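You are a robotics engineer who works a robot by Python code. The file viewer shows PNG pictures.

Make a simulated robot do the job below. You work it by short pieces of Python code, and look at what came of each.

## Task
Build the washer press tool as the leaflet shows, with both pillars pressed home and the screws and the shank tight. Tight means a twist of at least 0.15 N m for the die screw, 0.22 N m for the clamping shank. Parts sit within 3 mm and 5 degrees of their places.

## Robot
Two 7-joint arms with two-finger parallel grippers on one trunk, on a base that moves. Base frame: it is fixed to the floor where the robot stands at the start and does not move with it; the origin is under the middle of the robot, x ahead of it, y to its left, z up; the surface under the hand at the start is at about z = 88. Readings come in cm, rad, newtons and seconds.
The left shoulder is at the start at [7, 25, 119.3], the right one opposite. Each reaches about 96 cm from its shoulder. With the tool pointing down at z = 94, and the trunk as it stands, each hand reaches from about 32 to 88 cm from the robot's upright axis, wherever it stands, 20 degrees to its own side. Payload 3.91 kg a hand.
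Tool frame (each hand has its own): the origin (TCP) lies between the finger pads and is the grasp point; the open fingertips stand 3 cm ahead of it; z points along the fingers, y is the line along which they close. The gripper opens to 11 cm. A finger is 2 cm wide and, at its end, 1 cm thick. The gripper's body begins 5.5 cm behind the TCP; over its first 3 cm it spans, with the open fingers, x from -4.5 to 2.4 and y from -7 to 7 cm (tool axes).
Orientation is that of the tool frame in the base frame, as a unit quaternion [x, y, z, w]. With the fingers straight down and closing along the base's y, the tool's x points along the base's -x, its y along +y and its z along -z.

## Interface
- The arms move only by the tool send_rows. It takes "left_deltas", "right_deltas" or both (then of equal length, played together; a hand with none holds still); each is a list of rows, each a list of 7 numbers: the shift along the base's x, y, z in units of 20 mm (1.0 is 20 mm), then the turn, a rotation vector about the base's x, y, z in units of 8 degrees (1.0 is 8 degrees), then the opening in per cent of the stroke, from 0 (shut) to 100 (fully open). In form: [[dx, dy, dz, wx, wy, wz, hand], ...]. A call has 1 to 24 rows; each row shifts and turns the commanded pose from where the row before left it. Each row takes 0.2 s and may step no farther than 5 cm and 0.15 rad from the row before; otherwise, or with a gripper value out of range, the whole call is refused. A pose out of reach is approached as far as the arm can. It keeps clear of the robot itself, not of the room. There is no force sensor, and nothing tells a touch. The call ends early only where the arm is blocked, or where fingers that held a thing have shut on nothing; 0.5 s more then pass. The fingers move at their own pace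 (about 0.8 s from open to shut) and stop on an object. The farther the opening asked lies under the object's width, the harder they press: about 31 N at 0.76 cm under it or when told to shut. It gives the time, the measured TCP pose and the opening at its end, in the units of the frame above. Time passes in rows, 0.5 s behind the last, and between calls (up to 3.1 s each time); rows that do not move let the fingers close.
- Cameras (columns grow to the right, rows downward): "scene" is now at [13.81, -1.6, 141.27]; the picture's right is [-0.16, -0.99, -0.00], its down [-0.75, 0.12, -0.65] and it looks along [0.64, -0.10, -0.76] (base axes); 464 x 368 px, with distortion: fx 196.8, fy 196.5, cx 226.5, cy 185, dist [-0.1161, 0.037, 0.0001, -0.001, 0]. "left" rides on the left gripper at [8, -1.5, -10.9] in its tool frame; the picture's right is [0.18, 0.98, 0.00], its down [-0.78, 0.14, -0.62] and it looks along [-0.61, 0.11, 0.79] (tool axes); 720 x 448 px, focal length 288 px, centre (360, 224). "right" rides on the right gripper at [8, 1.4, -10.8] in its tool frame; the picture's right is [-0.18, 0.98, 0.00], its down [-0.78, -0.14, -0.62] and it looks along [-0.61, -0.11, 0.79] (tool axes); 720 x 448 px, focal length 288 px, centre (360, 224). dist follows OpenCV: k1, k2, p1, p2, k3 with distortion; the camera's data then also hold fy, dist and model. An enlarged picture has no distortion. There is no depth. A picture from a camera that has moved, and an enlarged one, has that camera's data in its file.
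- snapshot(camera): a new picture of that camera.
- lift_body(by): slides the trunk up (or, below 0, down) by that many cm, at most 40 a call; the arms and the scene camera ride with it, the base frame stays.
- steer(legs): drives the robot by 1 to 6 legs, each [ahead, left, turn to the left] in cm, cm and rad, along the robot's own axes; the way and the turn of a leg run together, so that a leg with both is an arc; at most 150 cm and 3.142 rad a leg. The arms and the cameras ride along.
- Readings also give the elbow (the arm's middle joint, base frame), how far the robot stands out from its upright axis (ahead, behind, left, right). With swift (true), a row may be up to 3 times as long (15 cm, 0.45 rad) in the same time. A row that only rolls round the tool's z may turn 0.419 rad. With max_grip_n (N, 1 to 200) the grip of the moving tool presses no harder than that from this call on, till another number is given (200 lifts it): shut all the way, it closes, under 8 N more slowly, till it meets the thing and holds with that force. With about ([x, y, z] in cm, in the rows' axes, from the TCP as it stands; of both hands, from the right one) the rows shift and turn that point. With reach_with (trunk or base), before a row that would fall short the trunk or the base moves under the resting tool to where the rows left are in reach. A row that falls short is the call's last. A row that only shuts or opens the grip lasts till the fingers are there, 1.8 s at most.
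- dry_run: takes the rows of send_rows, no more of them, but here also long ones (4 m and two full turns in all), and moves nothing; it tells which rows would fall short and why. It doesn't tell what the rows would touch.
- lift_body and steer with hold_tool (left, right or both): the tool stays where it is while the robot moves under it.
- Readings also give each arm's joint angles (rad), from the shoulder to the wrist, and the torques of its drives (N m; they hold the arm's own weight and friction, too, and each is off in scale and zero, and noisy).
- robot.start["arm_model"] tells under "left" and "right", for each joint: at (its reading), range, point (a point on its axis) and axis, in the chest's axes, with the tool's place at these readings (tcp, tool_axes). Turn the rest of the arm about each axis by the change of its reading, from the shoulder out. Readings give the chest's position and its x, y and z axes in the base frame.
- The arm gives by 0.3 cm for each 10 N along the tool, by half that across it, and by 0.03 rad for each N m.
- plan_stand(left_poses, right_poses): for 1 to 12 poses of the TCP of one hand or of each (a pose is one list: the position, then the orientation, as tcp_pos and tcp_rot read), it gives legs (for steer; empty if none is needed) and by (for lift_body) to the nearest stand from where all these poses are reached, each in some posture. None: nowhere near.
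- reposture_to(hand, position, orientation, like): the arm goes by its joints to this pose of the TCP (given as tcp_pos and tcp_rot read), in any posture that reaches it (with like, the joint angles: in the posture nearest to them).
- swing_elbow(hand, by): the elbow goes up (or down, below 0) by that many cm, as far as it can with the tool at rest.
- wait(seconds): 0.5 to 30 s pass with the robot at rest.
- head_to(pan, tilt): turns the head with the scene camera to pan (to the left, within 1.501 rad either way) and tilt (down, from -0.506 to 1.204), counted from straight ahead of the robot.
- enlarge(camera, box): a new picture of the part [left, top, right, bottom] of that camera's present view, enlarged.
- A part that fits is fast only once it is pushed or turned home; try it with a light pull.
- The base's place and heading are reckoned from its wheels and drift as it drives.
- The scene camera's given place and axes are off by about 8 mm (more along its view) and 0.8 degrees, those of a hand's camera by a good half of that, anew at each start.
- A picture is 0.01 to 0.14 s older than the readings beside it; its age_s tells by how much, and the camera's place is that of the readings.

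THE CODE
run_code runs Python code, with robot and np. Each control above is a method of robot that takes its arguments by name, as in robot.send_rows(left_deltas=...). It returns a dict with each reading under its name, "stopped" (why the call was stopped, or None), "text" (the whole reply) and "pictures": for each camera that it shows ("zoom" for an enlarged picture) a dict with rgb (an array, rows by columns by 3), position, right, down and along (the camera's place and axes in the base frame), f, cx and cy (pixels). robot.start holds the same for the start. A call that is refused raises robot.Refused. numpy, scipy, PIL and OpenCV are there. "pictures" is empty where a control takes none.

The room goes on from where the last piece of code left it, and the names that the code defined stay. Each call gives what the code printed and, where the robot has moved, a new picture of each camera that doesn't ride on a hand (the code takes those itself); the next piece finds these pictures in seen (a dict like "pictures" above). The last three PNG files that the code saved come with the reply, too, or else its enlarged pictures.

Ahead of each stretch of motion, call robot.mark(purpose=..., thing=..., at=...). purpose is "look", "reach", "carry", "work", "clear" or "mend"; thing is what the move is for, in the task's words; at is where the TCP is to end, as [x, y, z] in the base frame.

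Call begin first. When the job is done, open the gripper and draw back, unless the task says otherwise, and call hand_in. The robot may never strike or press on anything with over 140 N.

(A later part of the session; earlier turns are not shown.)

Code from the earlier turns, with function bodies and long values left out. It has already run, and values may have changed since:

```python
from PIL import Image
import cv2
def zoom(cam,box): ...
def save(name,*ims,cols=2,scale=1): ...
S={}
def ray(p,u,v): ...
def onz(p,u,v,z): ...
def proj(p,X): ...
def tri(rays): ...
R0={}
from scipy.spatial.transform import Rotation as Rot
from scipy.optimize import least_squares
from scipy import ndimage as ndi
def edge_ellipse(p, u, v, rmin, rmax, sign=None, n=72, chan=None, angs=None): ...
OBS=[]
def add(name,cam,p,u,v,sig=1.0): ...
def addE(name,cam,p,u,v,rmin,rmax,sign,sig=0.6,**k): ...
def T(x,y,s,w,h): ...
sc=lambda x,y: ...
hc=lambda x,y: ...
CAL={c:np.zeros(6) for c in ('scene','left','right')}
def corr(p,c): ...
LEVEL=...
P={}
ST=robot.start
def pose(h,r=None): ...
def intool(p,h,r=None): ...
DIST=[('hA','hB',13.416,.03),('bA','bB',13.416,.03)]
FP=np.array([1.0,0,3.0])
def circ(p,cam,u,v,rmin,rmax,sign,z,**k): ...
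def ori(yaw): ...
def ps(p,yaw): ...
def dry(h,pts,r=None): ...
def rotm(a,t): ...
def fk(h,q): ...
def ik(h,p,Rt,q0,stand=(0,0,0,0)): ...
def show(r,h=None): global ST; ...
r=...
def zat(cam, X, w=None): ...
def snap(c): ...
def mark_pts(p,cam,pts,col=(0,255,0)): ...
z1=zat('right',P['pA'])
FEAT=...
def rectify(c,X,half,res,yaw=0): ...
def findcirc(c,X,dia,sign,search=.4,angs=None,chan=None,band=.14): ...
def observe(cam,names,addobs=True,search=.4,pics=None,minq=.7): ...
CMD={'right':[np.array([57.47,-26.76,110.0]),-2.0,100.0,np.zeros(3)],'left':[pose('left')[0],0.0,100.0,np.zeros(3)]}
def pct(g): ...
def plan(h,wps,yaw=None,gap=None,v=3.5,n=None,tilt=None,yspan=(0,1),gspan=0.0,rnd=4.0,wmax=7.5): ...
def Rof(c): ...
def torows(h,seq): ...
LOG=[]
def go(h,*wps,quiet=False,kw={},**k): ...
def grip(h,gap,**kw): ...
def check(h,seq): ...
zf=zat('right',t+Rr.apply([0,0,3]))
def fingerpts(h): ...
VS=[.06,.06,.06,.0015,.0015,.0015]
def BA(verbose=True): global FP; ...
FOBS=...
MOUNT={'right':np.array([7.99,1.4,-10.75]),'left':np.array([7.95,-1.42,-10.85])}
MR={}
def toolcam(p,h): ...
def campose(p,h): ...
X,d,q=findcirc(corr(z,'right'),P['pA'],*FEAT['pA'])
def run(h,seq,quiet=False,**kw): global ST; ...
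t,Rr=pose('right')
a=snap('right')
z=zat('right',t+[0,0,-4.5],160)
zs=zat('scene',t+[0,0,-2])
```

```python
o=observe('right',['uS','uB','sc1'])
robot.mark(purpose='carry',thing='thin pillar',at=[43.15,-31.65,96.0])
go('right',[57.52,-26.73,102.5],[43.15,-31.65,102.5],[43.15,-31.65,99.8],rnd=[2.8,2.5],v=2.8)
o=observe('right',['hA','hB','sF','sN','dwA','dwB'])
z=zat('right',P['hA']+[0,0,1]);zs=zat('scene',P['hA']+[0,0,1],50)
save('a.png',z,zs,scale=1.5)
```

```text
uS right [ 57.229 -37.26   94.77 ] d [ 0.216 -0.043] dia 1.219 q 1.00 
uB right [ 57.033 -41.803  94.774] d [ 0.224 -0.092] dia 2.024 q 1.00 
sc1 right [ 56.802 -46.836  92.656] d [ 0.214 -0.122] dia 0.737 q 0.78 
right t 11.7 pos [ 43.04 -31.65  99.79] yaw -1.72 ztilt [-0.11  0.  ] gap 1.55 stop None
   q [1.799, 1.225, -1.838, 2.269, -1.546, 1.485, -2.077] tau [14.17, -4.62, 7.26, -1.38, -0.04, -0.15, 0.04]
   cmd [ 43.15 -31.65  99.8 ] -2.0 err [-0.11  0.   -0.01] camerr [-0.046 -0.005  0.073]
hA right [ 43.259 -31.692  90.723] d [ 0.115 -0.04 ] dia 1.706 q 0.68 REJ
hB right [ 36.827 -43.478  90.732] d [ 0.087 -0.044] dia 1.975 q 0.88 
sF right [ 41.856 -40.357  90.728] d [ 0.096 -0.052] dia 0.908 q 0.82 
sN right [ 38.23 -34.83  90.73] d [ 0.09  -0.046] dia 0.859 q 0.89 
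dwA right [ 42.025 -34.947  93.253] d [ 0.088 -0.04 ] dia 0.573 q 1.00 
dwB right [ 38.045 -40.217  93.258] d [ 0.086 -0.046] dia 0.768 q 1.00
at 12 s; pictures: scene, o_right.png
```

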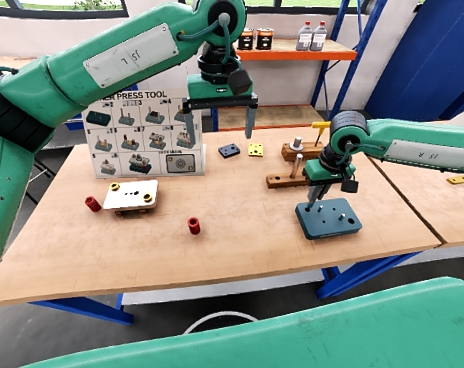

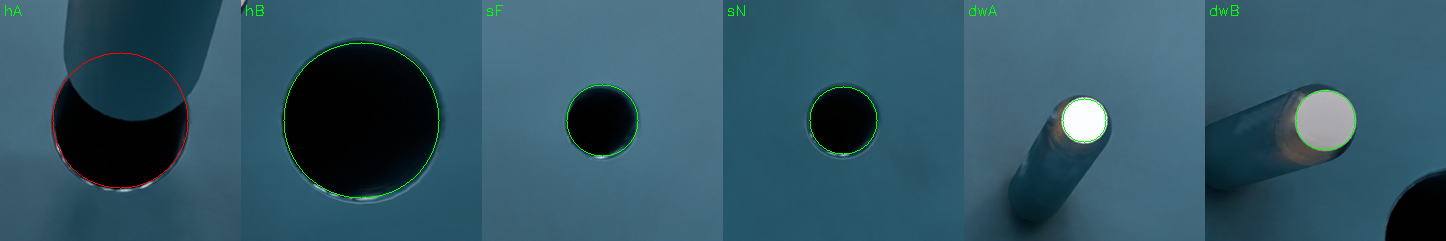

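```python
BA(['pA','pB','hA','hB','sF','sN','dwA','dwB'])
def ringpts(X,d,ax=None,n=60):
    a=np.linspace(0,2*np.pi,n);E=np.stack([np.cos(a),np.sin(a),0*a],1)
    if ax is not None:E=ax.apply(E)
    return np.array(X)+E*d/2
def overlay(c,curves,scale=2,gain=1.0,dots=True):
    im=cv2.resize(np.clip(255*(c['rgb']/255.)**(1/gain),0,255).astype(np.uint8),None,fx=scale,fy=scale,interpolation=cv2.INTER_CUBIC)
    cols=[(0,255,0),(255,0,0),(255,255,0),(255,0,255),(0,255,255)]
    for i,W in enumerate(curves):
        uv=(proj(c,np.atleast_2d(W))+.5)*scale-.5
        for u,v in uv:
            if abs(u)<5000 and abs(v)<5000: cv2.circle(im,(int(round(u*8)),int(round(v*8))),7,cols[i%5],-1,cv2.LINE_AA,3)
    return im
c=corr(z,'right');t,Rr=campose(z,'right')
H,d,q=findcirc(c,P['hA'],1.67,1,angs=np.arange(70,270,4));print('hole',H,d,q,'tool',Rr.inv().apply(H-t))
for zt in (6.6,6.9,7.2,7.5):
    X,d,q=findcirc(c,t+Rr.apply([0,0,zt]),1.6,-1,search=.3,angs=np.arange(120,225,3));print(zt,Rr.inv().apply(X-t),d,q)
B=t+Rr.apply([0,0,7.0])
save('p1.png',overlay(c,[ringpts(H,1.67),ringpts(B,1.6),ringpts(t+Rr.apply([0,0,3]),1.6)],1.4,1.4),overlay(corr(zs,'scene'),[ringpts(P['hA'],1.67,n=20),ringpts(B,1.6,n=20)],2,1.4))
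```

```text
cost 23.946804453126674 324 2.584805245009661 FP [0.972 0.055 3.004]
scene [-0.032 -0.048  0.6  ] [0.452 0.084 0.153] [0.109 0.133 0.118] [0.155 0.11  0.104]
left [-0.146 -0.253 -0.375] [-0.274 -0.221 -0.221] [0.038 0.053 0.083] [0.151 0.117 0.08 ]
right [-0.086  0.03  -1.137] [-0.471  0.317  0.283] [0.03  0.053 0.089] [0.146 0.09  0.076]
finger res [ 0.  -0.1 -0.2  0.3  0.3  1.1  0.1 -1.5 -0.  -0.7 -0.2  0.5  0.  -0.7 -0.   0.8 -0.2  0.3  0.2 -0.2  0.2  0.2  0.4  0.2  0.3 -0.   0.5 -0.8 -0.8
  0.6]
scene [ 13.81  -1.6  141.27] [-0.009 -0.009 -0.004] [ 0.028 -0.001 -0.004]
right [ 35.6  -45.35 131.79] [-0.003  0.084  0.027] [-0.091  0.006 -0.019]
left [ 41.77  -7.57 128.97] [0.033 0.012 0.039] [-0.035  0.004 -0.025]
right [ 49.53 -25.12 120.68] [-0.005  0.031 -0.014] [-0.014  0.001  0.027]
right [ 49.77 -25.2  115.01] [-0.01  -0.021 -0.029] [-0.005 -0.035 -0.009]
right [ 49.64 -25.   106.93] [-0.074 -0.085  0.004] [0.034 0.014 0.035]
right [ 35.19 -29.98 110.64] [ 0.023 -0.018 -0.012] [ 0.027  0.013 -0.004]
hA [ 43.215 -31.653  90.733] [0.062 0.043 0.106]
hB [ 36.817 -43.433  90.737] [0.063 0.05  0.106]
sF [ 41.837 -40.31   90.742] [0.063 0.045 0.106]
sN [ 38.214 -34.792  90.74 ] [0.06  0.042 0.107]
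dwA [ 42.003 -34.91   93.26 ] [0.059 0.04  0.105]
dwB [ 38.028 -40.174  93.264] [0.059 0.046 0.104]
pA [ 57.541 -26.72  100.487] [0.059 0.033 0.099]
pB [ 57.297 -32.208 100.491] [0.06  0.038 0.101]
hole [ 43.264 -31.696  90.733] 1.7014706173587695 0.88 tool [-0.181 -0.033  9.14 ]
6.6 [0.118 0.027 6.6  ] 1.5570041350532515 1.0
6.9 [-0.023  0.003  6.9  ] 1.5838477472621864 1.0
7.2 [-0.164 -0.02   7.2  ] 1.6100585648026453 1.0
7.5 [-0.307 -0.043  7.499] 1.639362324217335 1.0
at 12 s; pictures: none, as the robot has not moved
```

View /workdir/runs/start0/p1.png

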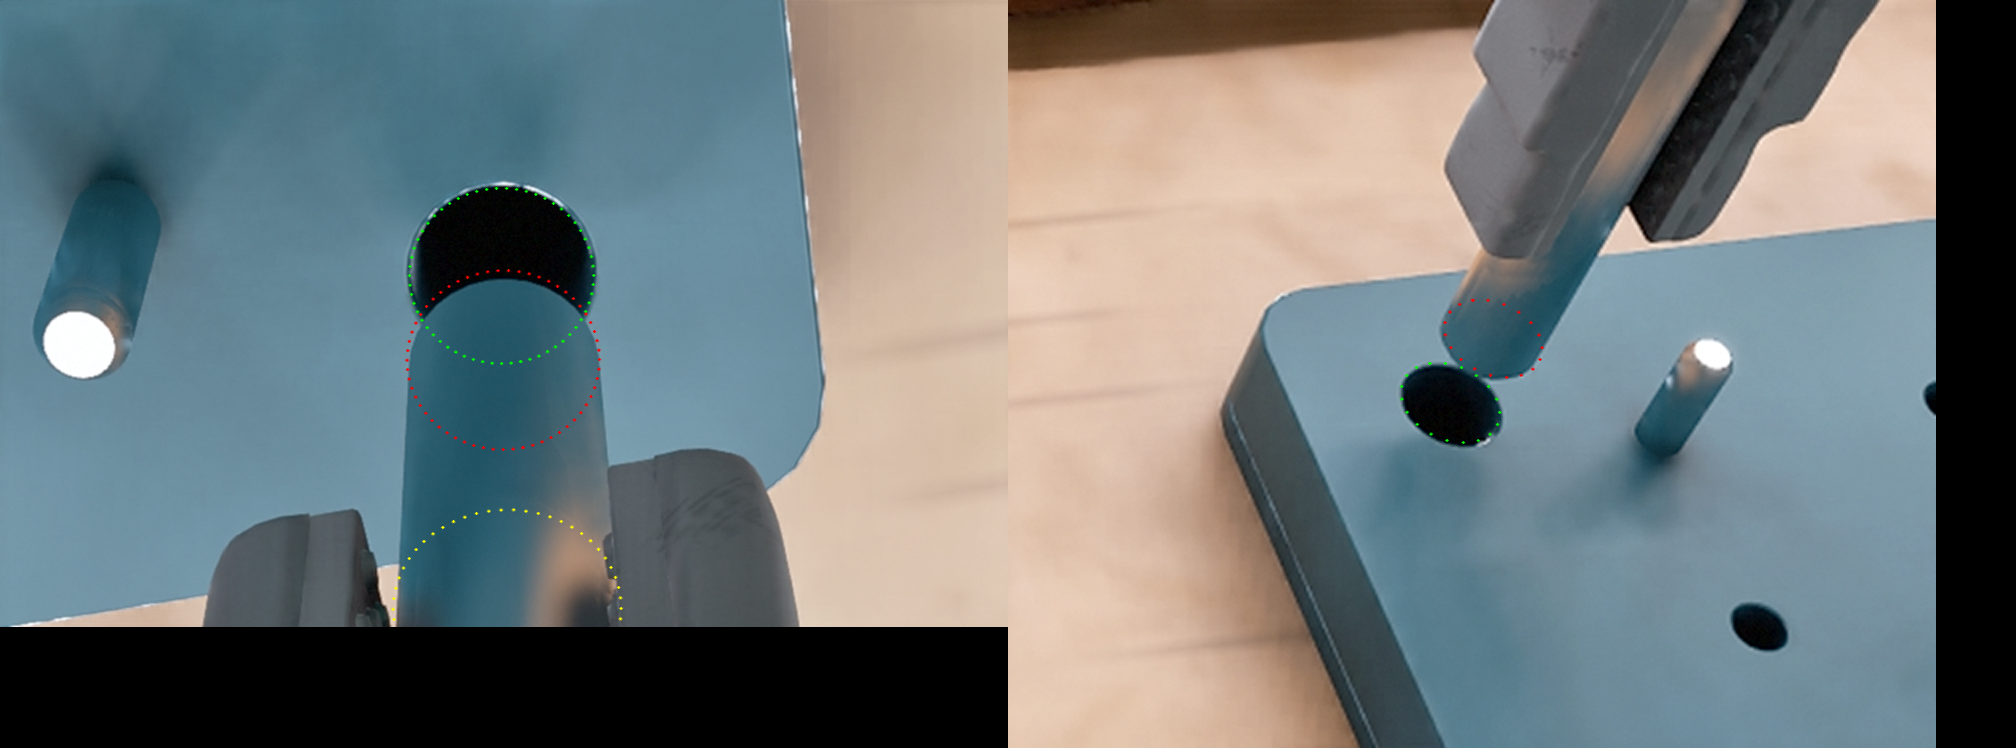

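```python
_save=save
def save(name,*ims,cols=2,scale=1):
    _save(name,*ims,cols=cols,scale=scale);im=Image.open(name)
    if max(im.size)>1950: k=1950/max(im.size);im.resize((int(im.size[0]*k),int(im.size[1]*k)),Image.LANCZOS).save(name)
REF={}
def tare(h): REF[h]=np.array(ST[h+'_joint torques'])
def wrench(h):
    J=fk(h,ST[h+'_joint angles'])[2].copy();J[:3]/=100;dt=np.array(ST[h+'_joint torques'])-REF[h]
    W=1/np.array([.7,.7,.5,.5,.1,.1,.05]);A=np.r_[J.T*W[:,None],np.diag([.01,.01,.005,1,1,1])]
    F=-np.linalg.lstsq(A,np.r_[dt*W,np.zeros(6)],rcond=None)[0];C=np.array(ST['chest axes']).T
    F=np.r_[C@F[:3],C@F[3:]];print('   load on hand',F.round(2));return F
def vispose(h,names,search=.5):
    # tool position from known base features (translation only)
    rs=[]
    for n in names:
        p=zat(h,P[n]);c=corr(p,h);u,v=proj(c,P[n])
        if not(10<u<710 and 10<v<438):continue
        X,d,q=findcirc(c,P[n],*FEAT[n],search=search)
        if q>.7 and abs(d-FEAT[n][0])<.12:
            dd=X-c['position'];rs.append((P[n],dd/np.linalg.norm(dd)))
    if len(rs)<2: print('too few');return None
    C,e=tri(rs);t,_=campose(p,h);T_=t+C-c['position'];print('   vis',T_,'vis-cmd',T_-CMD[h][0],len(rs),np.round(e,3));return T_
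BF=['hB','sF','sN','dwA','dwB']
vispose('right',BF);tare('right')
go('right',[43.2,-31.67,99.0],[43.2,-31.67,96.9],v=.6,rnd=.5)
wrench('right');vispose('right',BF)
z=zat('right',P['hA']+[0,0,1]);zs=zat('scene',P['hA']+[0,0,1],50)
save('a.png',z,zs,scale=1.3)
```

```text
vis [ 43.079 -31.622  99.866] vis-cmd [-0.071  0.028  0.066] 5 [0.002 0.005 0.004 0.003 0.004]
right t 13.3 pos [ 43.09 -31.62  96.85] yaw -1.72 ztilt [-0.23  0.12] gap 1.55 stop None
   q [1.74, 1.22, -1.861, 2.262, -1.611, 1.435, -2.073] tau [14.97, -4.73, 7.07, -0.82, -0.25, 0.0, 0.19]
   cmd [ 43.2  -31.67  96.9 ] -2.0 err [-0.11  0.05 -0.05] camerr [-0.145  0.025  0.077]
   load on hand [ 1.71 -0.69 -0.49  0.38  0.44  0.15]
   vis [ 43.119 -31.639  96.979] vis-cmd [-0.081  0.031  0.079] 5 [0.01  0.003 0.005 0.008 0.004]
at 13 s; pictures: scene, a.png
```

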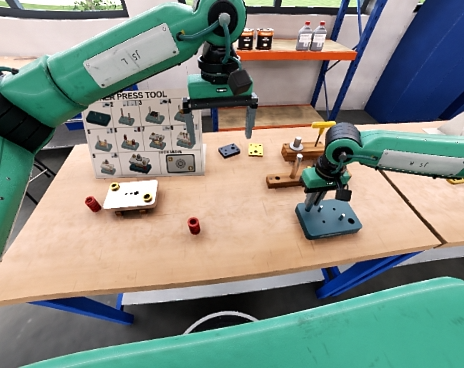

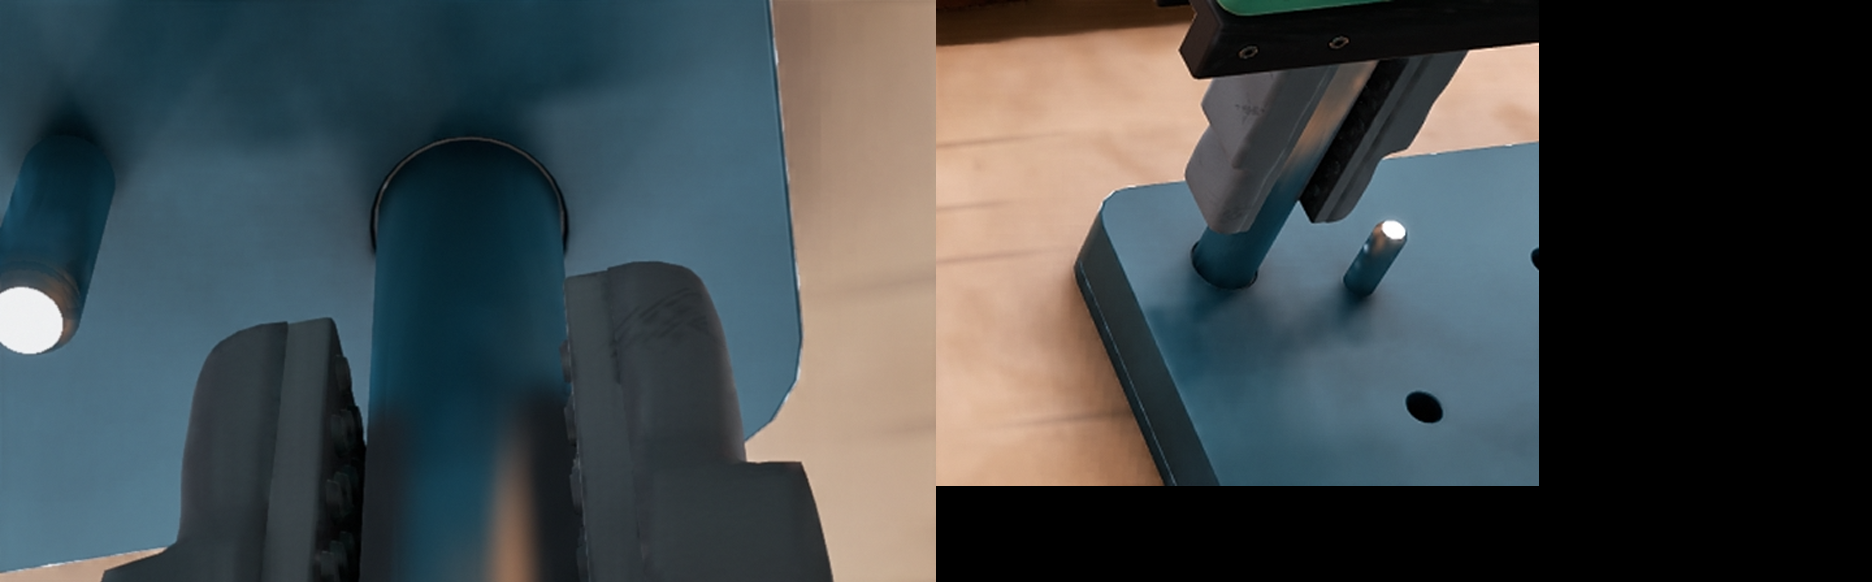

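```python
robot.mark(purpose='work',thing='thin pillar',at=[43.2,-31.67,95.6])
go('right',[43.2,-31.67,95.2],v=.45)
wrench('right');vispose('right',BF)
```

```text
right t 14.7 pos [ 43.22 -31.58  95.88] yaw -1.72 ztilt [-0.23  0.12] gap 1.55 stop None
   q [1.714, 1.216, -1.868, 2.255, -1.635, 1.415, -2.073] tau [8.54, -3.27, 2.48, -1.01, -0.56, -0.33, 0.09]
   cmd [ 43.2  -31.67  95.2 ] -2.0 err [0.02 0.09 0.68] camerr [-0.082  0.136  0.664]
   load on hand [ 3.48  1.95 16.28 -0.25  1.2   0.05]
   vis [ 43.102 -31.643  95.92 ] vis-cmd [-0.098  0.027  0.72 ] 5 [0.004 0.006 0.002 0.004 0.004]
at 15 s; pictures: scene, 211_zoom.png, 213_zoom.png, 215_zoom.png
```

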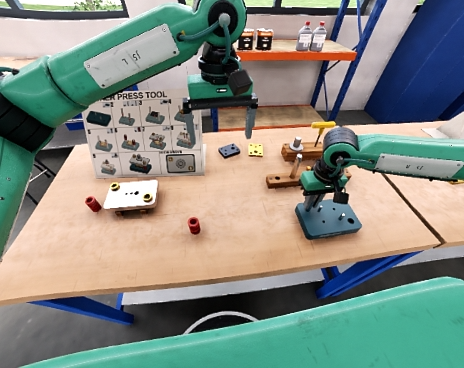

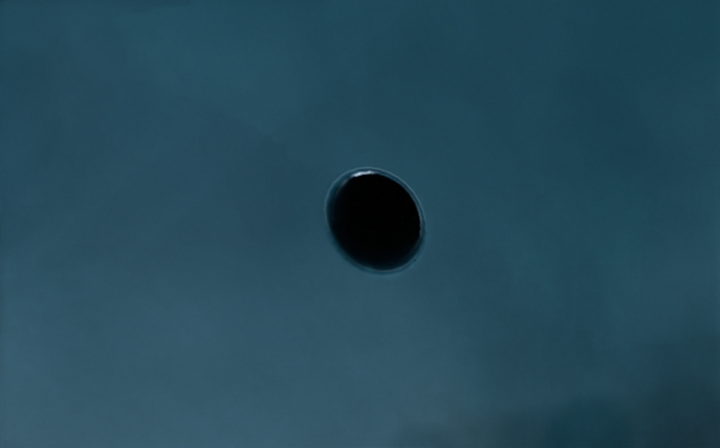

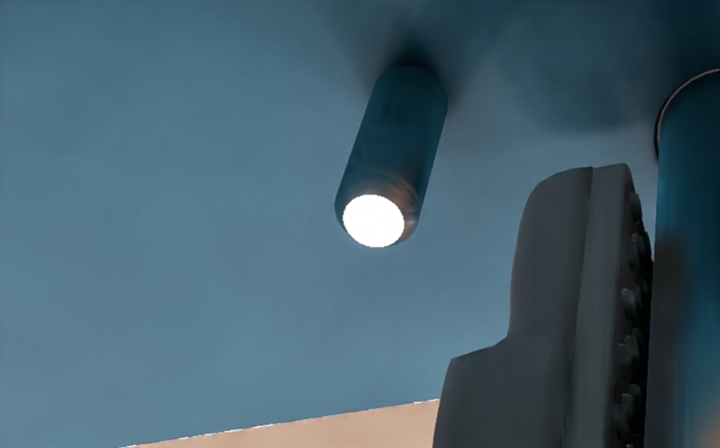

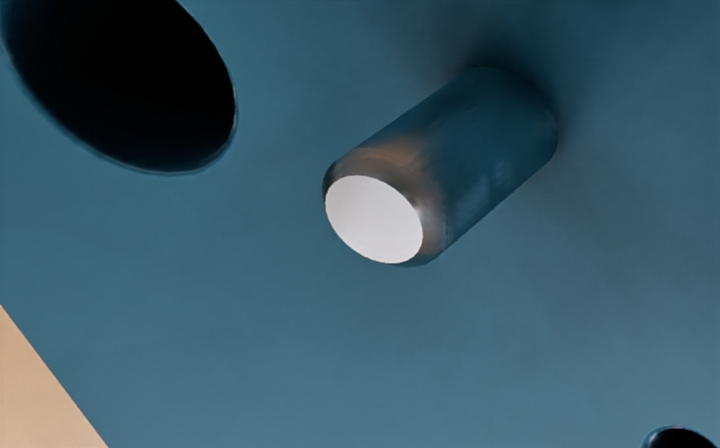

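```python
def nopic(): Image.fromarray(np.zeros((8,8,3),np.uint8)).save('n.png')
go('right',[43.2,-31.67,94.45],v=.35)
wrench('right');vispose('right',BF);nopic()
```

```text
right t 15.6 pos [ 43.1  -31.58  95.78] yaw -1.72 ztilt [ 0.23 -0.  ] gap 1.61 stop None
   q [1.709, 1.218, -1.868, 2.255, -1.646, 1.408, -2.075] tau [4.91, -5.1, -1.37, -1.55, -0.61, -0.37, 0.2]
   cmd [ 43.2  -31.67  94.45] -2.0 err [-0.1   0.09  1.33] camerr [0.045 0.121 1.244]
   load on hand [ 0.23 -2.34 28.6   0.57  0.71  0.16]
   vis [ 43.135 -31.651  95.831] vis-cmd [-0.065  0.019  1.381] 5 [0.008 0.006 0.004 0.004 0.005]
at 16 s; pictures: scene, n.png
```

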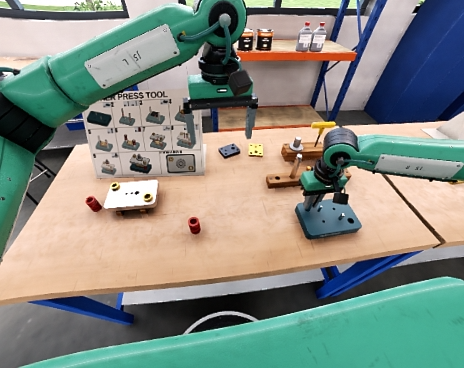

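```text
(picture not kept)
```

```python
go('right',[43.2,-31.67,93.9],v=.35)
wrench('right');vispose('right',BF)
go('right',[43.2,-31.67,96.05],v=.8)
wrench('right');vispose('right',BF);nopic()
```

```text
right t 16.6 pos [ 43.16 -31.57  95.15] yaw -1.72 ztilt [ 0.46 -0.01] gap 1.61 stop None
   q [1.698, 1.216, -1.871, 2.253, -1.662, 1.398, -2.072] tau [4.46, -4.02, -2.0, -0.89, -0.07, -0.46, 0.1]
   cmd [ 43.2  -31.67  93.9 ] -2.0 err [-0.04  0.1   1.25] camerr [-0.045  0.064  1.384]
   load on hand [ 3.54 -0.2  28.65 -0.19  0.93  0.05]
   vis [ 43.183 -31.643  95.225] vis-cmd [-0.017  0.027  1.325] 5 [0.008 0.003 0.005 0.011 0.003]
right t 17.9 pos [ 43.15 -31.52  96.18] yaw -1.72 ztilt [0. 0.] gap 1.57 stop None
   q [1.735, 1.218, -1.883, 2.262, -1.634, 1.412, -2.07] tau [14.44, -2.52, 6.73, 0.05, 0.19, 0.45, 0.07]
   cmd [ 43.2  -31.67  96.05] -2.0 err [-0.05  0.15  0.13] camerr [-0.007 -0.031  0.214]
   load on hand [ 7.2   4.32 -2.22 -0.42  0.86  0.03]
   vis [ 43.189 -31.665  96.208] vis-cmd [-0.011  0.005  0.158] 5 [0.008 0.007 0.007 0.007 0.005]
at 18 s; pictures: scene, n.png
```

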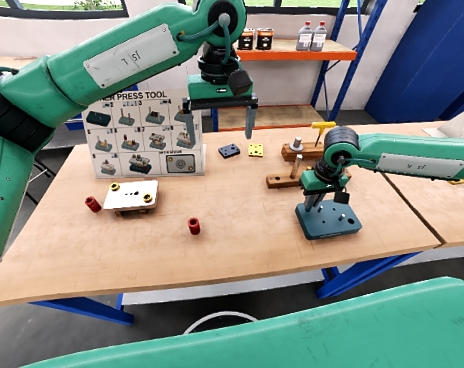

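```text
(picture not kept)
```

```python
robot.mark(purpose='work',thing='thin pillar',at=[43.2,-31.67,98.9])
go('right',[43.2,-31.67,98.9],v=1.0)
wrench('right');vispose('right',BF)
z=zat('right',P['hA']+[0,0,1]);zs=zat('scene',P['hA']+[0,0,1],50)
c=corr(z,'right');t,Rr=campose(z,'right')
for zt in (6.3,6.6,6.9,7.2):
    X,d,q=findcirc(c,t+Rr.apply([0,0,zt]),1.6,-1,search=.3,angs=np.arange(120,225,3));print(zt,Rr.inv().apply(X-t),d,q)
B=t+Rr.apply([-.12,-.01,7.1])
save('a.png',overlay(c,[ringpts(P['hA'],1.67),ringpts(B,1.6)],1.3,1.4),overlay(corr(zs,'scene'),[ringpts(P['hA'],1.67,n=20),ringpts(B,1.6,n=20)],2,1.4))
```

```text
right t 19.0 pos [ 43.01 -31.5   98.91] yaw -1.83 ztilt [-0.11  0.  ] gap 1.57 stop None
   q [1.775, 1.223, -1.84, 2.265, -1.569, 1.47, -2.077] tau [14.69, -5.03, 7.08, -0.83, -0.05, -0.01, 0.11]
   cmd [ 43.2  -31.67  98.9 ] -2.0 err [-0.19  0.17  0.01] camerr [0.008 0.128 0.148]
   load on hand [ 1.12 -1.19 -0.48  0.36  0.15  0.07]
   vis [ 43.142 -31.673  99.017] vis-cmd [-0.058 -0.003  0.117] 5 [0.007 0.009 0.005 0.008 0.004]
6.3 [0.09  0.003 6.3  ] 1.6031230509653214 1.0
6.6 [-0.054 -0.021  6.6  ] 1.630553358437782 1.0
6.9 [-0.197 -0.044  6.9  ] 1.656342615439238 1.0
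7.2 [-0.343 -0.069  7.199] 1.687864162570026 1.0
at 19 s; pictures: scene, a.png
```

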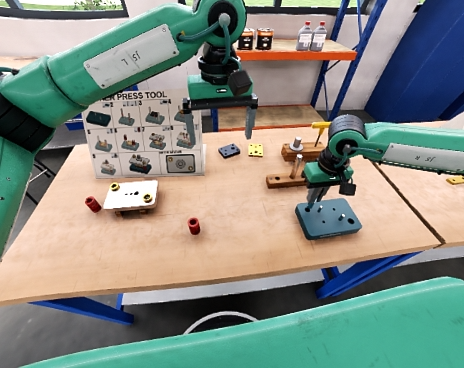

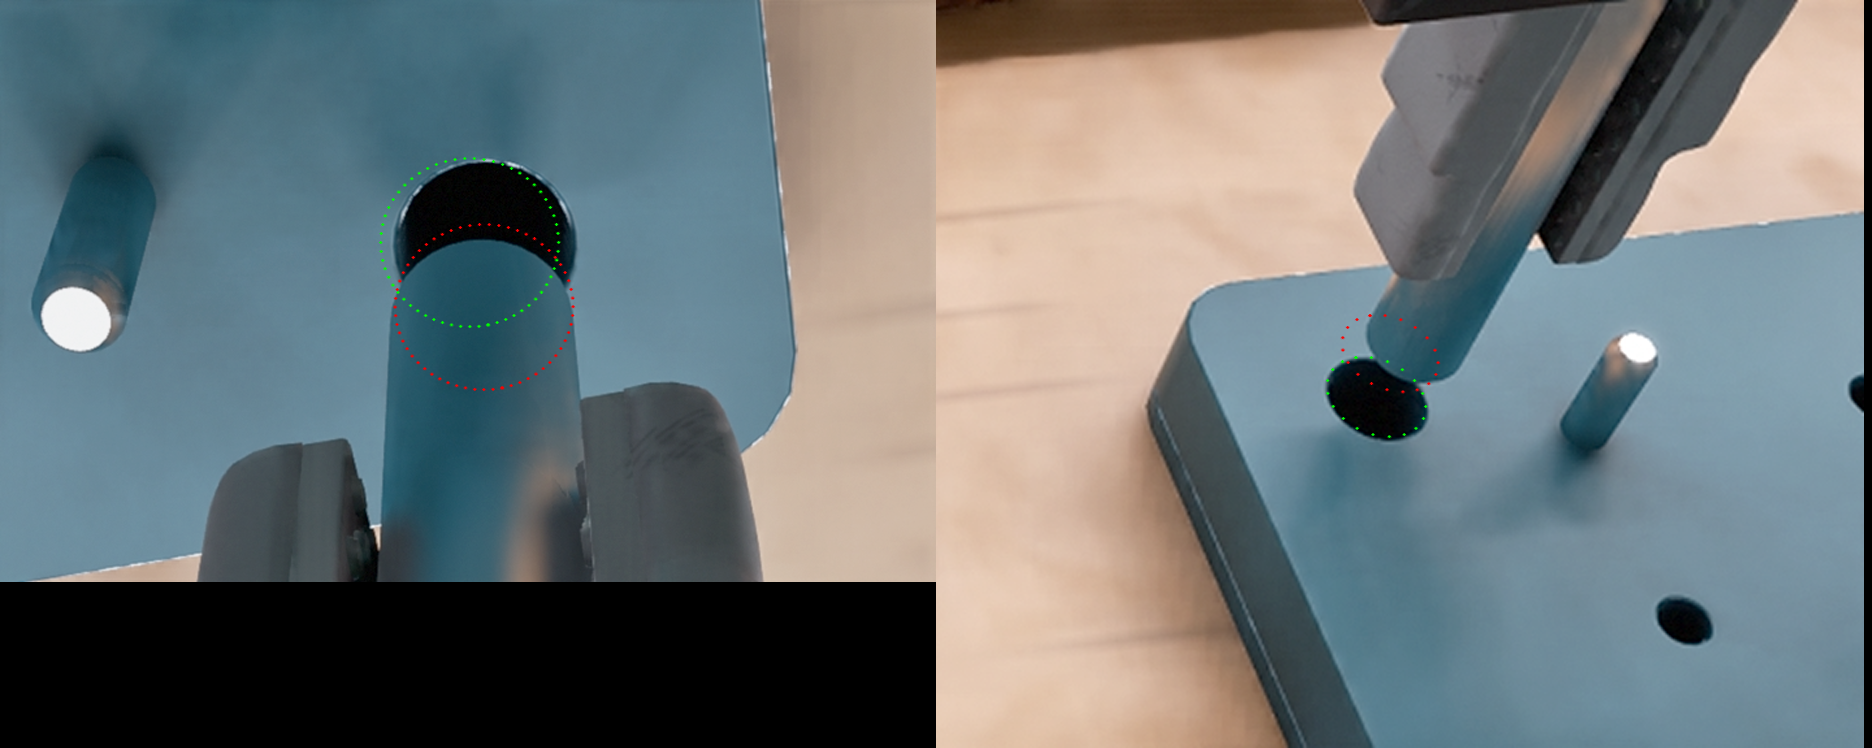

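```python
c=corr(S['base'],'scene')
C0=(P['hA']+P['hB'])/2;dv=P['hA']-P['hB'];BY=np.degrees(np.arctan2(dv[1],dv[0])-np.arctan2(12,6));print(C0,BY)
RB=Rot.from_euler('z',BY,degrees=True)
def rrect(C,yaw,a,b,r,n=10):
    pts=[]
    for k,(sx,sy) in enumerate([(1,1),(-1,1),(-1,-1),(1,-1)]):
        for an in np.linspace(k*90,k*90+90,5):pts.append([sx*(a/2-r)+r*np.cos(np.radians(an)),sy*(b/2-r)+r*np.sin(np.radians(an)),0])
    for s in np.linspace(-1,1,n):pts+=[[s*(a/2-r),b/2,0],[s*(a/2-r),-b/2,0],[a/2,s*(b/2-r),0],[-a/2,s*(b/2-r),0]]
    return Rot.from_euler('z',yaw,degrees=True).apply(pts)+C
for xy in [(400,544),(700,509),(140,385),(300,186),(730,325)]:print(RB.inv().apply(onz(c,*sc(*xy),C0[2])-C0))
im1=overlay(c,[rrect(C0,BY,11,16,1),rrect(C0-[0,0,2.5],BY,11,16,1),rrect(C0-[0,0,3],BY,11,16,1)],2,1.8)
c2=corr(R0['base'],'right');im2=overlay(c2,[ringpts(P['hB'],1.95,n=16),ringpts(P['hB']-[0,0,2.4],1.95,n=16)],6,3.5)[:700,500:1400]
save('a.png',im1,im2)
```

```text
[ 40.016 -37.543  90.735] -1.9453922575738662
[-5.79  3.79  0.  ]
[-5.865 -4.677  0.   ]
[-0.259  8.768  0.   ]
[5.747 1.289 0.   ]
[-0.555 -8.799  0.   ]
at 19 s; pictures: a.png
```

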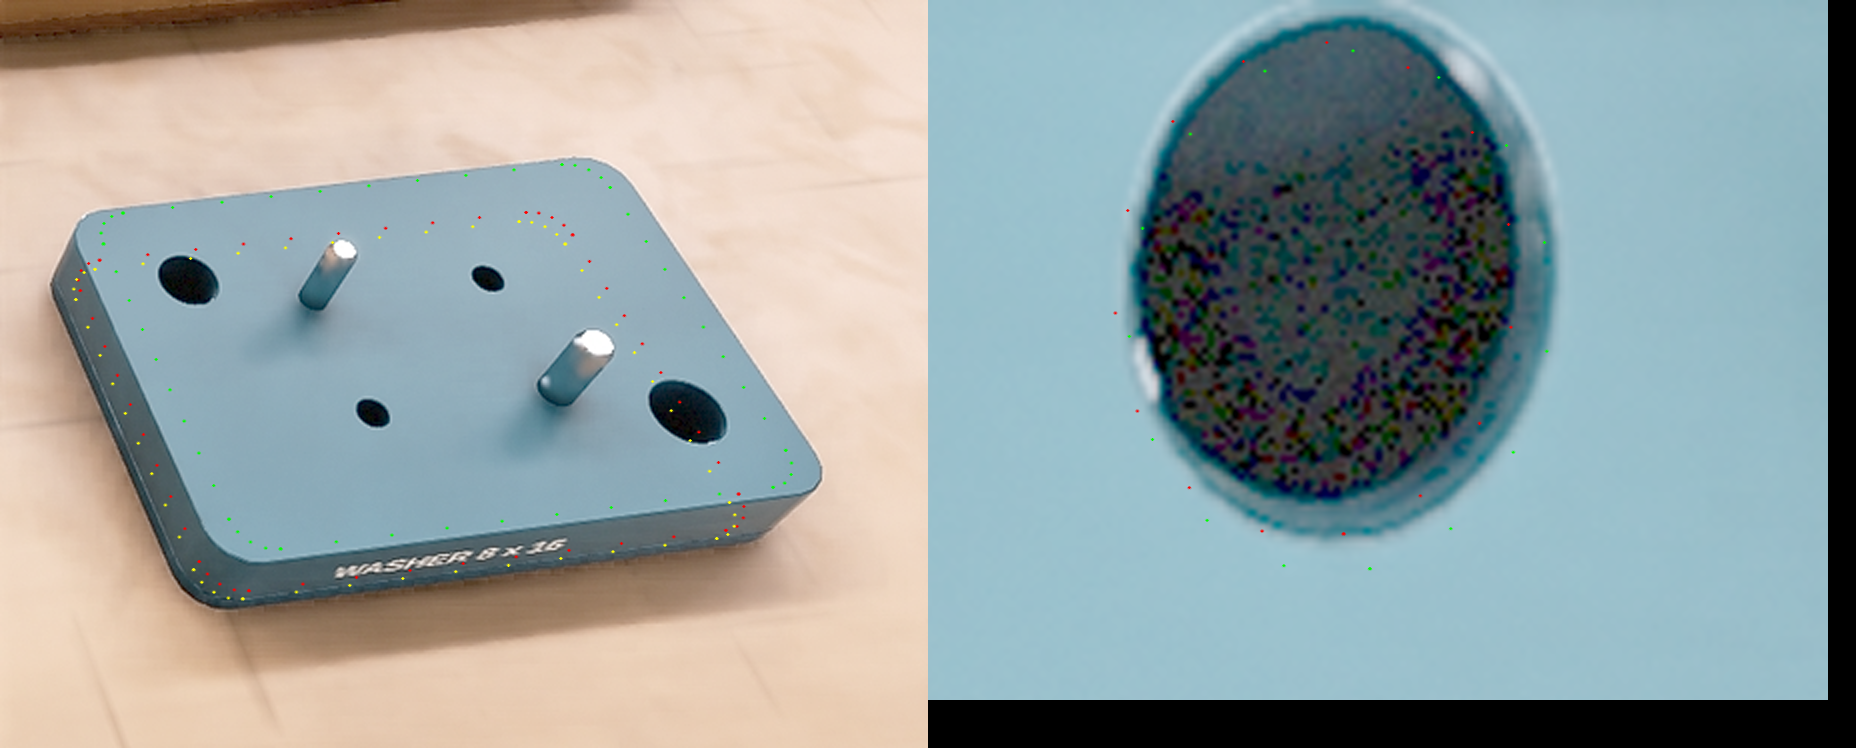

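```python
g=c['rgb'].astype(float).mean(2)
for nm,mk in [('left',lambda s,z:[s*4,8.8,z]),('front',lambda s,z:[-5.8,5+s*2,z])]:
    zs_=np.arange(.4,-3.8,-.1);pr=[]
    for zz in zs_:
        uv=proj(c,RB.apply([mk(s,zz) for s in np.linspace(-1,1,30)])+C0);pr.append(ndi.map_coordinates(g,[uv[:,1],uv[:,0]],order=1).mean())
    print(nm,' '.join('%.1f:%d'%(a,b) for a,b in zip(zs_,pr)))
LF=[zoom('scene',b) for b in ([112,104,146,128],[137,102,171,126],[120,152,154,178],[144,150,178,176])]
print([l['f'] for l in LF]);save('a.png',*LF,scale=2)
```

```text
left 0.4:122 0.3:122 0.2:127 0.1:109 0.0:58 -0.1:42 -0.2:46 -0.3:44 -0.4:43 -0.5:43 -0.6:43 -0.7:42 -0.8:42 -0.9:42 -1.0:42 -1.1:41 -1.2:41 -1.3:41 -1.4:40 -1.5:39 -1.6:38 -1.7:38 -1.8:37 -1.9:34 -2.0:36 -2.1:48 -2.2:39 -2.3:23 -2.4:24 -2.5:22 -2.6:16 -2.7:34 -2.8:71 -2.9:79 -3.0:77 -3.1:80 -3.2:83 -3.3:87 -3.4:90 -3.5:93 -3.6:96 -3.7:98
front 0.4:119 0.3:120 0.2:125 0.1:114 0.0:74 -0.1:43 -0.2:36 -0.3:40 -0.4:41 -0.5:40 -0.6:39 -0.7:39 -0.8:35 -0.9:38 -1.0:63 -1.1:82 -1.2:80 -1.3:82 -1.4:83 -1.5:86 -1.6:63 -1.7:37 -1.8:33 -1.9:36 -2.0:35 -2.1:34 -2.2:37 -2.3:36 -2.4:28 -2.5:24 -2.6:23 -2.7:21 -2.8:21 -2.9:27 -3.0:33 -3.1:35 -3.2:36 -3.3:38 -3.4:40 -3.5:43 -3.6:46 -3.7:49
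[2401.8, 2485.9, 2492.1, 2569.4]
at 19 s; pictures: a.png
```

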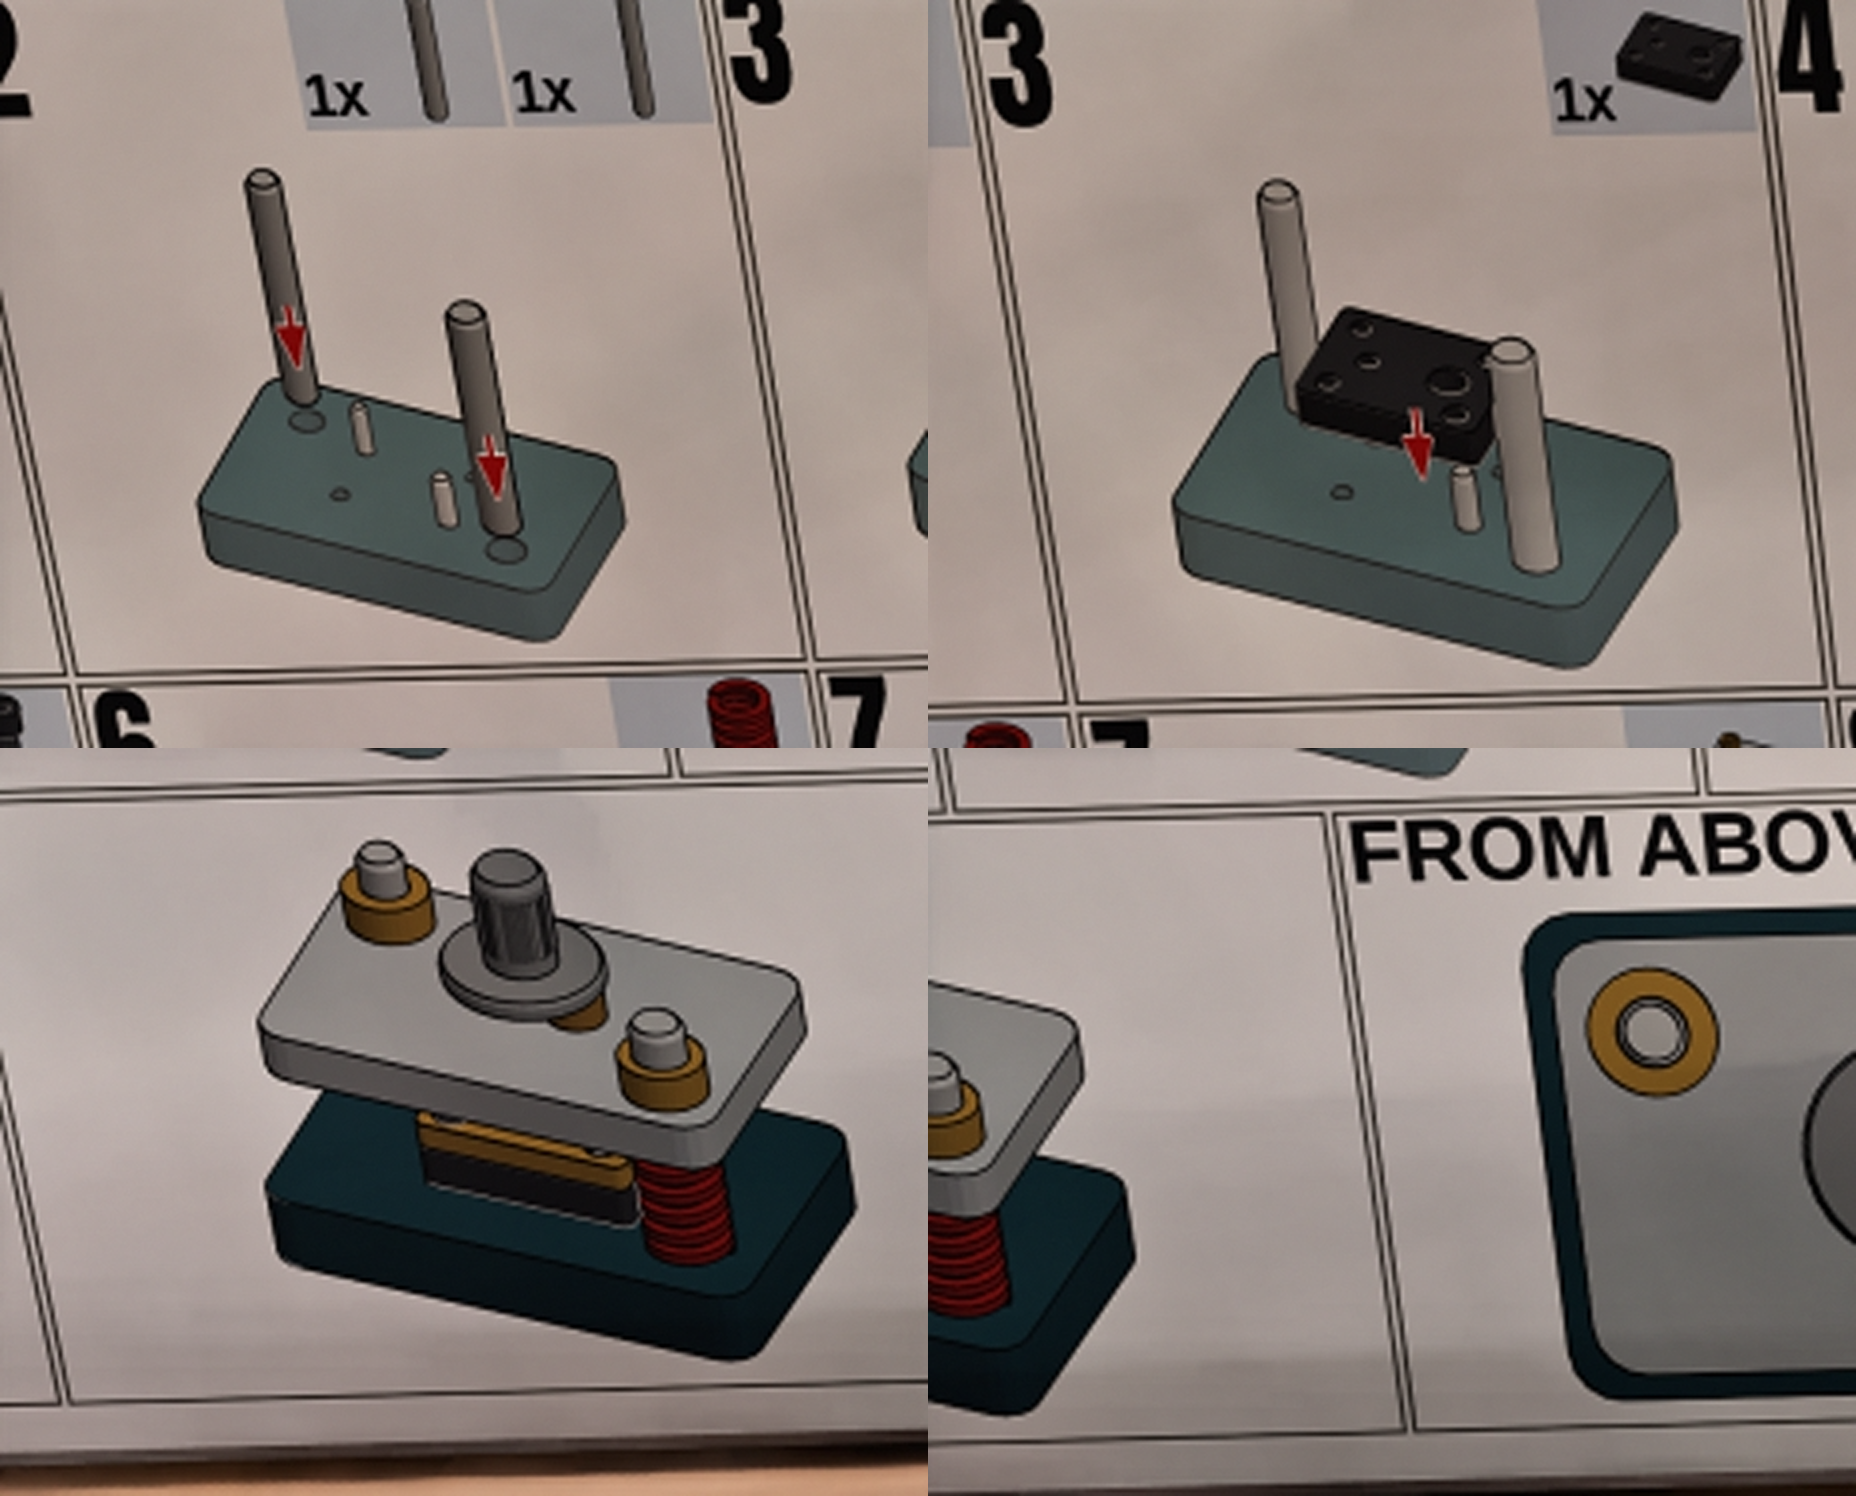

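```python
robot.mark(purpose='work',thing='thin pillar',at=[43.25,-31.66,95.2])
seq=plan('right',[[43.26,-31.66,98.0],[43.26,-31.66,94.4]],n=11,rnd=.5)
run('right',seq)
wrench('right');zp=vispose('right',BF);nopic()
```

```text
right t 21.3 pos [ 43.13 -31.51  95.09] yaw -1.83 ztilt [ 0.11 -0.  ] gap 1.57 stop None
   q [1.693, 1.216, -1.869, 2.253, -1.658, 1.4, -2.072] tau [8.67, -4.07, 2.67, -1.05, -0.27, -0.37, 0.09]
   cmd [ 43.26 -31.66  94.4 ] -2.0 err [-0.13  0.15  0.69] camerr [-0.064  0.222  0.852]
   load on hand [ 2.42  0.16 15.45 -0.1   0.79  0.05]
   vis [ 43.184 -31.649  95.231] vis-cmd [-0.076  0.011  0.831] 5 [0.003 0.003 0.002 0.002 0.001]
at 21 s; pictures: scene, n.png
```

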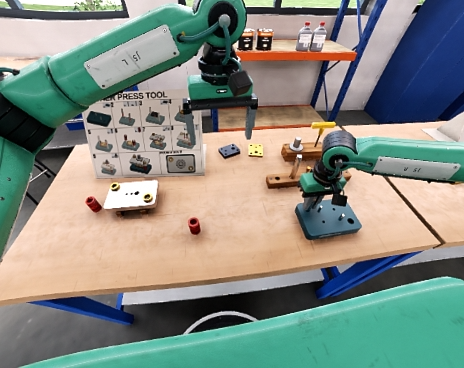

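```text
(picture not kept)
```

```python
go('right',[43.26,-31.66,94.05],n=2)
wrench('right');zp=vispose('right',BF)
go('right',[43.26,-31.66,95.36],n=5)
wrench('right');zq=vispose('right',BF);nopic()
```

```text
right t 22.0 pos [ 43.13 -31.5   95.09] yaw -1.83 ztilt [ 0.11 -0.  ] gap 1.57 stop None
   q [1.691, 1.215, -1.868, 2.25, -1.658, 1.401, -2.075] tau [5.92, -4.22, 0.07, -1.79, -0.47, -0.62, 0.11]
   cmd [ 43.26 -31.66  94.05] -2.0 err [-0.13  0.16  1.04] camerr [-0.062  0.219  1.203]
   load on hand [ 0.67 -0.18 24.67 -0.13  0.77  0.07]
   vis [ 43.186 -31.647  95.226] vis-cmd [-0.074  0.013  1.176] 5 [0.002 0.003 0.002 0.003 0.001]
right t 23.2 pos [ 43.13 -31.51  95.09] yaw -1.83 ztilt [ 0.11 -0.  ] gap 1.57 stop None
   q [1.724, 1.213, -1.899, 2.258, -1.653, 1.395, -2.066] tau [17.33, -3.92, 9.36, -0.29, -0.17, -0.2, 0.12]
   cmd [ 43.26 -31.66  95.36] -2.0 err [-0.13  0.15 -0.27] camerr [-0.059  0.221 -0.102]
   load on hand [ 3.6   1.02 -7.8  -0.17  0.82  0.08]
   vis [ 43.189 -31.646  95.232] vis-cmd [-0.071  0.014 -0.128] 5 [0.004 0.004 0.004 0.003 0.002]
at 23 s; pictures: scene, n.png
```

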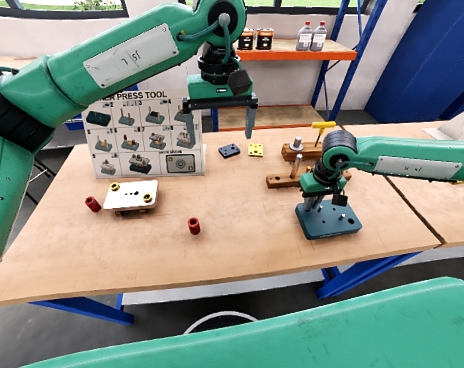

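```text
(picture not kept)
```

```python
OFF={'right':np.array([-.07,.02,.08]),'left':np.zeros(3)}
robot.mark(purpose='clear',thing='thin pillar',at=[43.26,-31.66,105])
run('right',[[np.array([43.26,-31.66,95.2]),-2.0,pct(2.6),np.zeros(3)]]*2,quiet=True)
G=P['pB']-OFF['right']
robot.mark(purpose='reach',thing='thick pillar',at=[float(G[0]),float(G[1]),96.0])
go('right',[43.26,-31.66,105.8],[G[0],G[1],105.8],[G[0],G[1],96.0],rnd=2.2,gap=3.4,gspan=.3,v=2.6)
o=observe('right',['uS','uB','sc1','sc2'])
t,Rr=pose('right');z=zat('right',t+[0,0,-4.5],160);zs=zat('scene',P['hA']+[0,0,5])
save('a.png',z,zs,scale=1.3)
```

```text
right t 27.7 pos [ 57.31 -32.16  96.04] yaw -1.83 ztilt [0.   0.11] gap 3.35 stop None
   q [1.71, 0.986, -1.854, 1.817, -1.539, 1.388, -2.292] tau [19.8, -4.04, 8.03, -1.12, -0.04, -0.03, 0.14]
   cmd [ 57.367 -32.228  96.   ] -2.0 err [-0.057  0.068  0.04 ] camerr [ 0.046  0.008 -0.002]
uS right [ 57.117 -37.182  94.809] d [0.045 0.031] dia 1.209 q 1.00 
uB right [ 56.909 -41.674  94.82 ] d [0.039 0.03 ] dia 2.006 q 1.00 
sc1 right [ 56.681 -46.675  92.707] d [0.03  0.028] dia 0.736 q 0.81 
sc2 right [ 56.482 -51.176  92.708] d [0.03  0.027] dia 0.731 q 0.75
at 28 s; pictures: scene, o_right.png, a.png
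```

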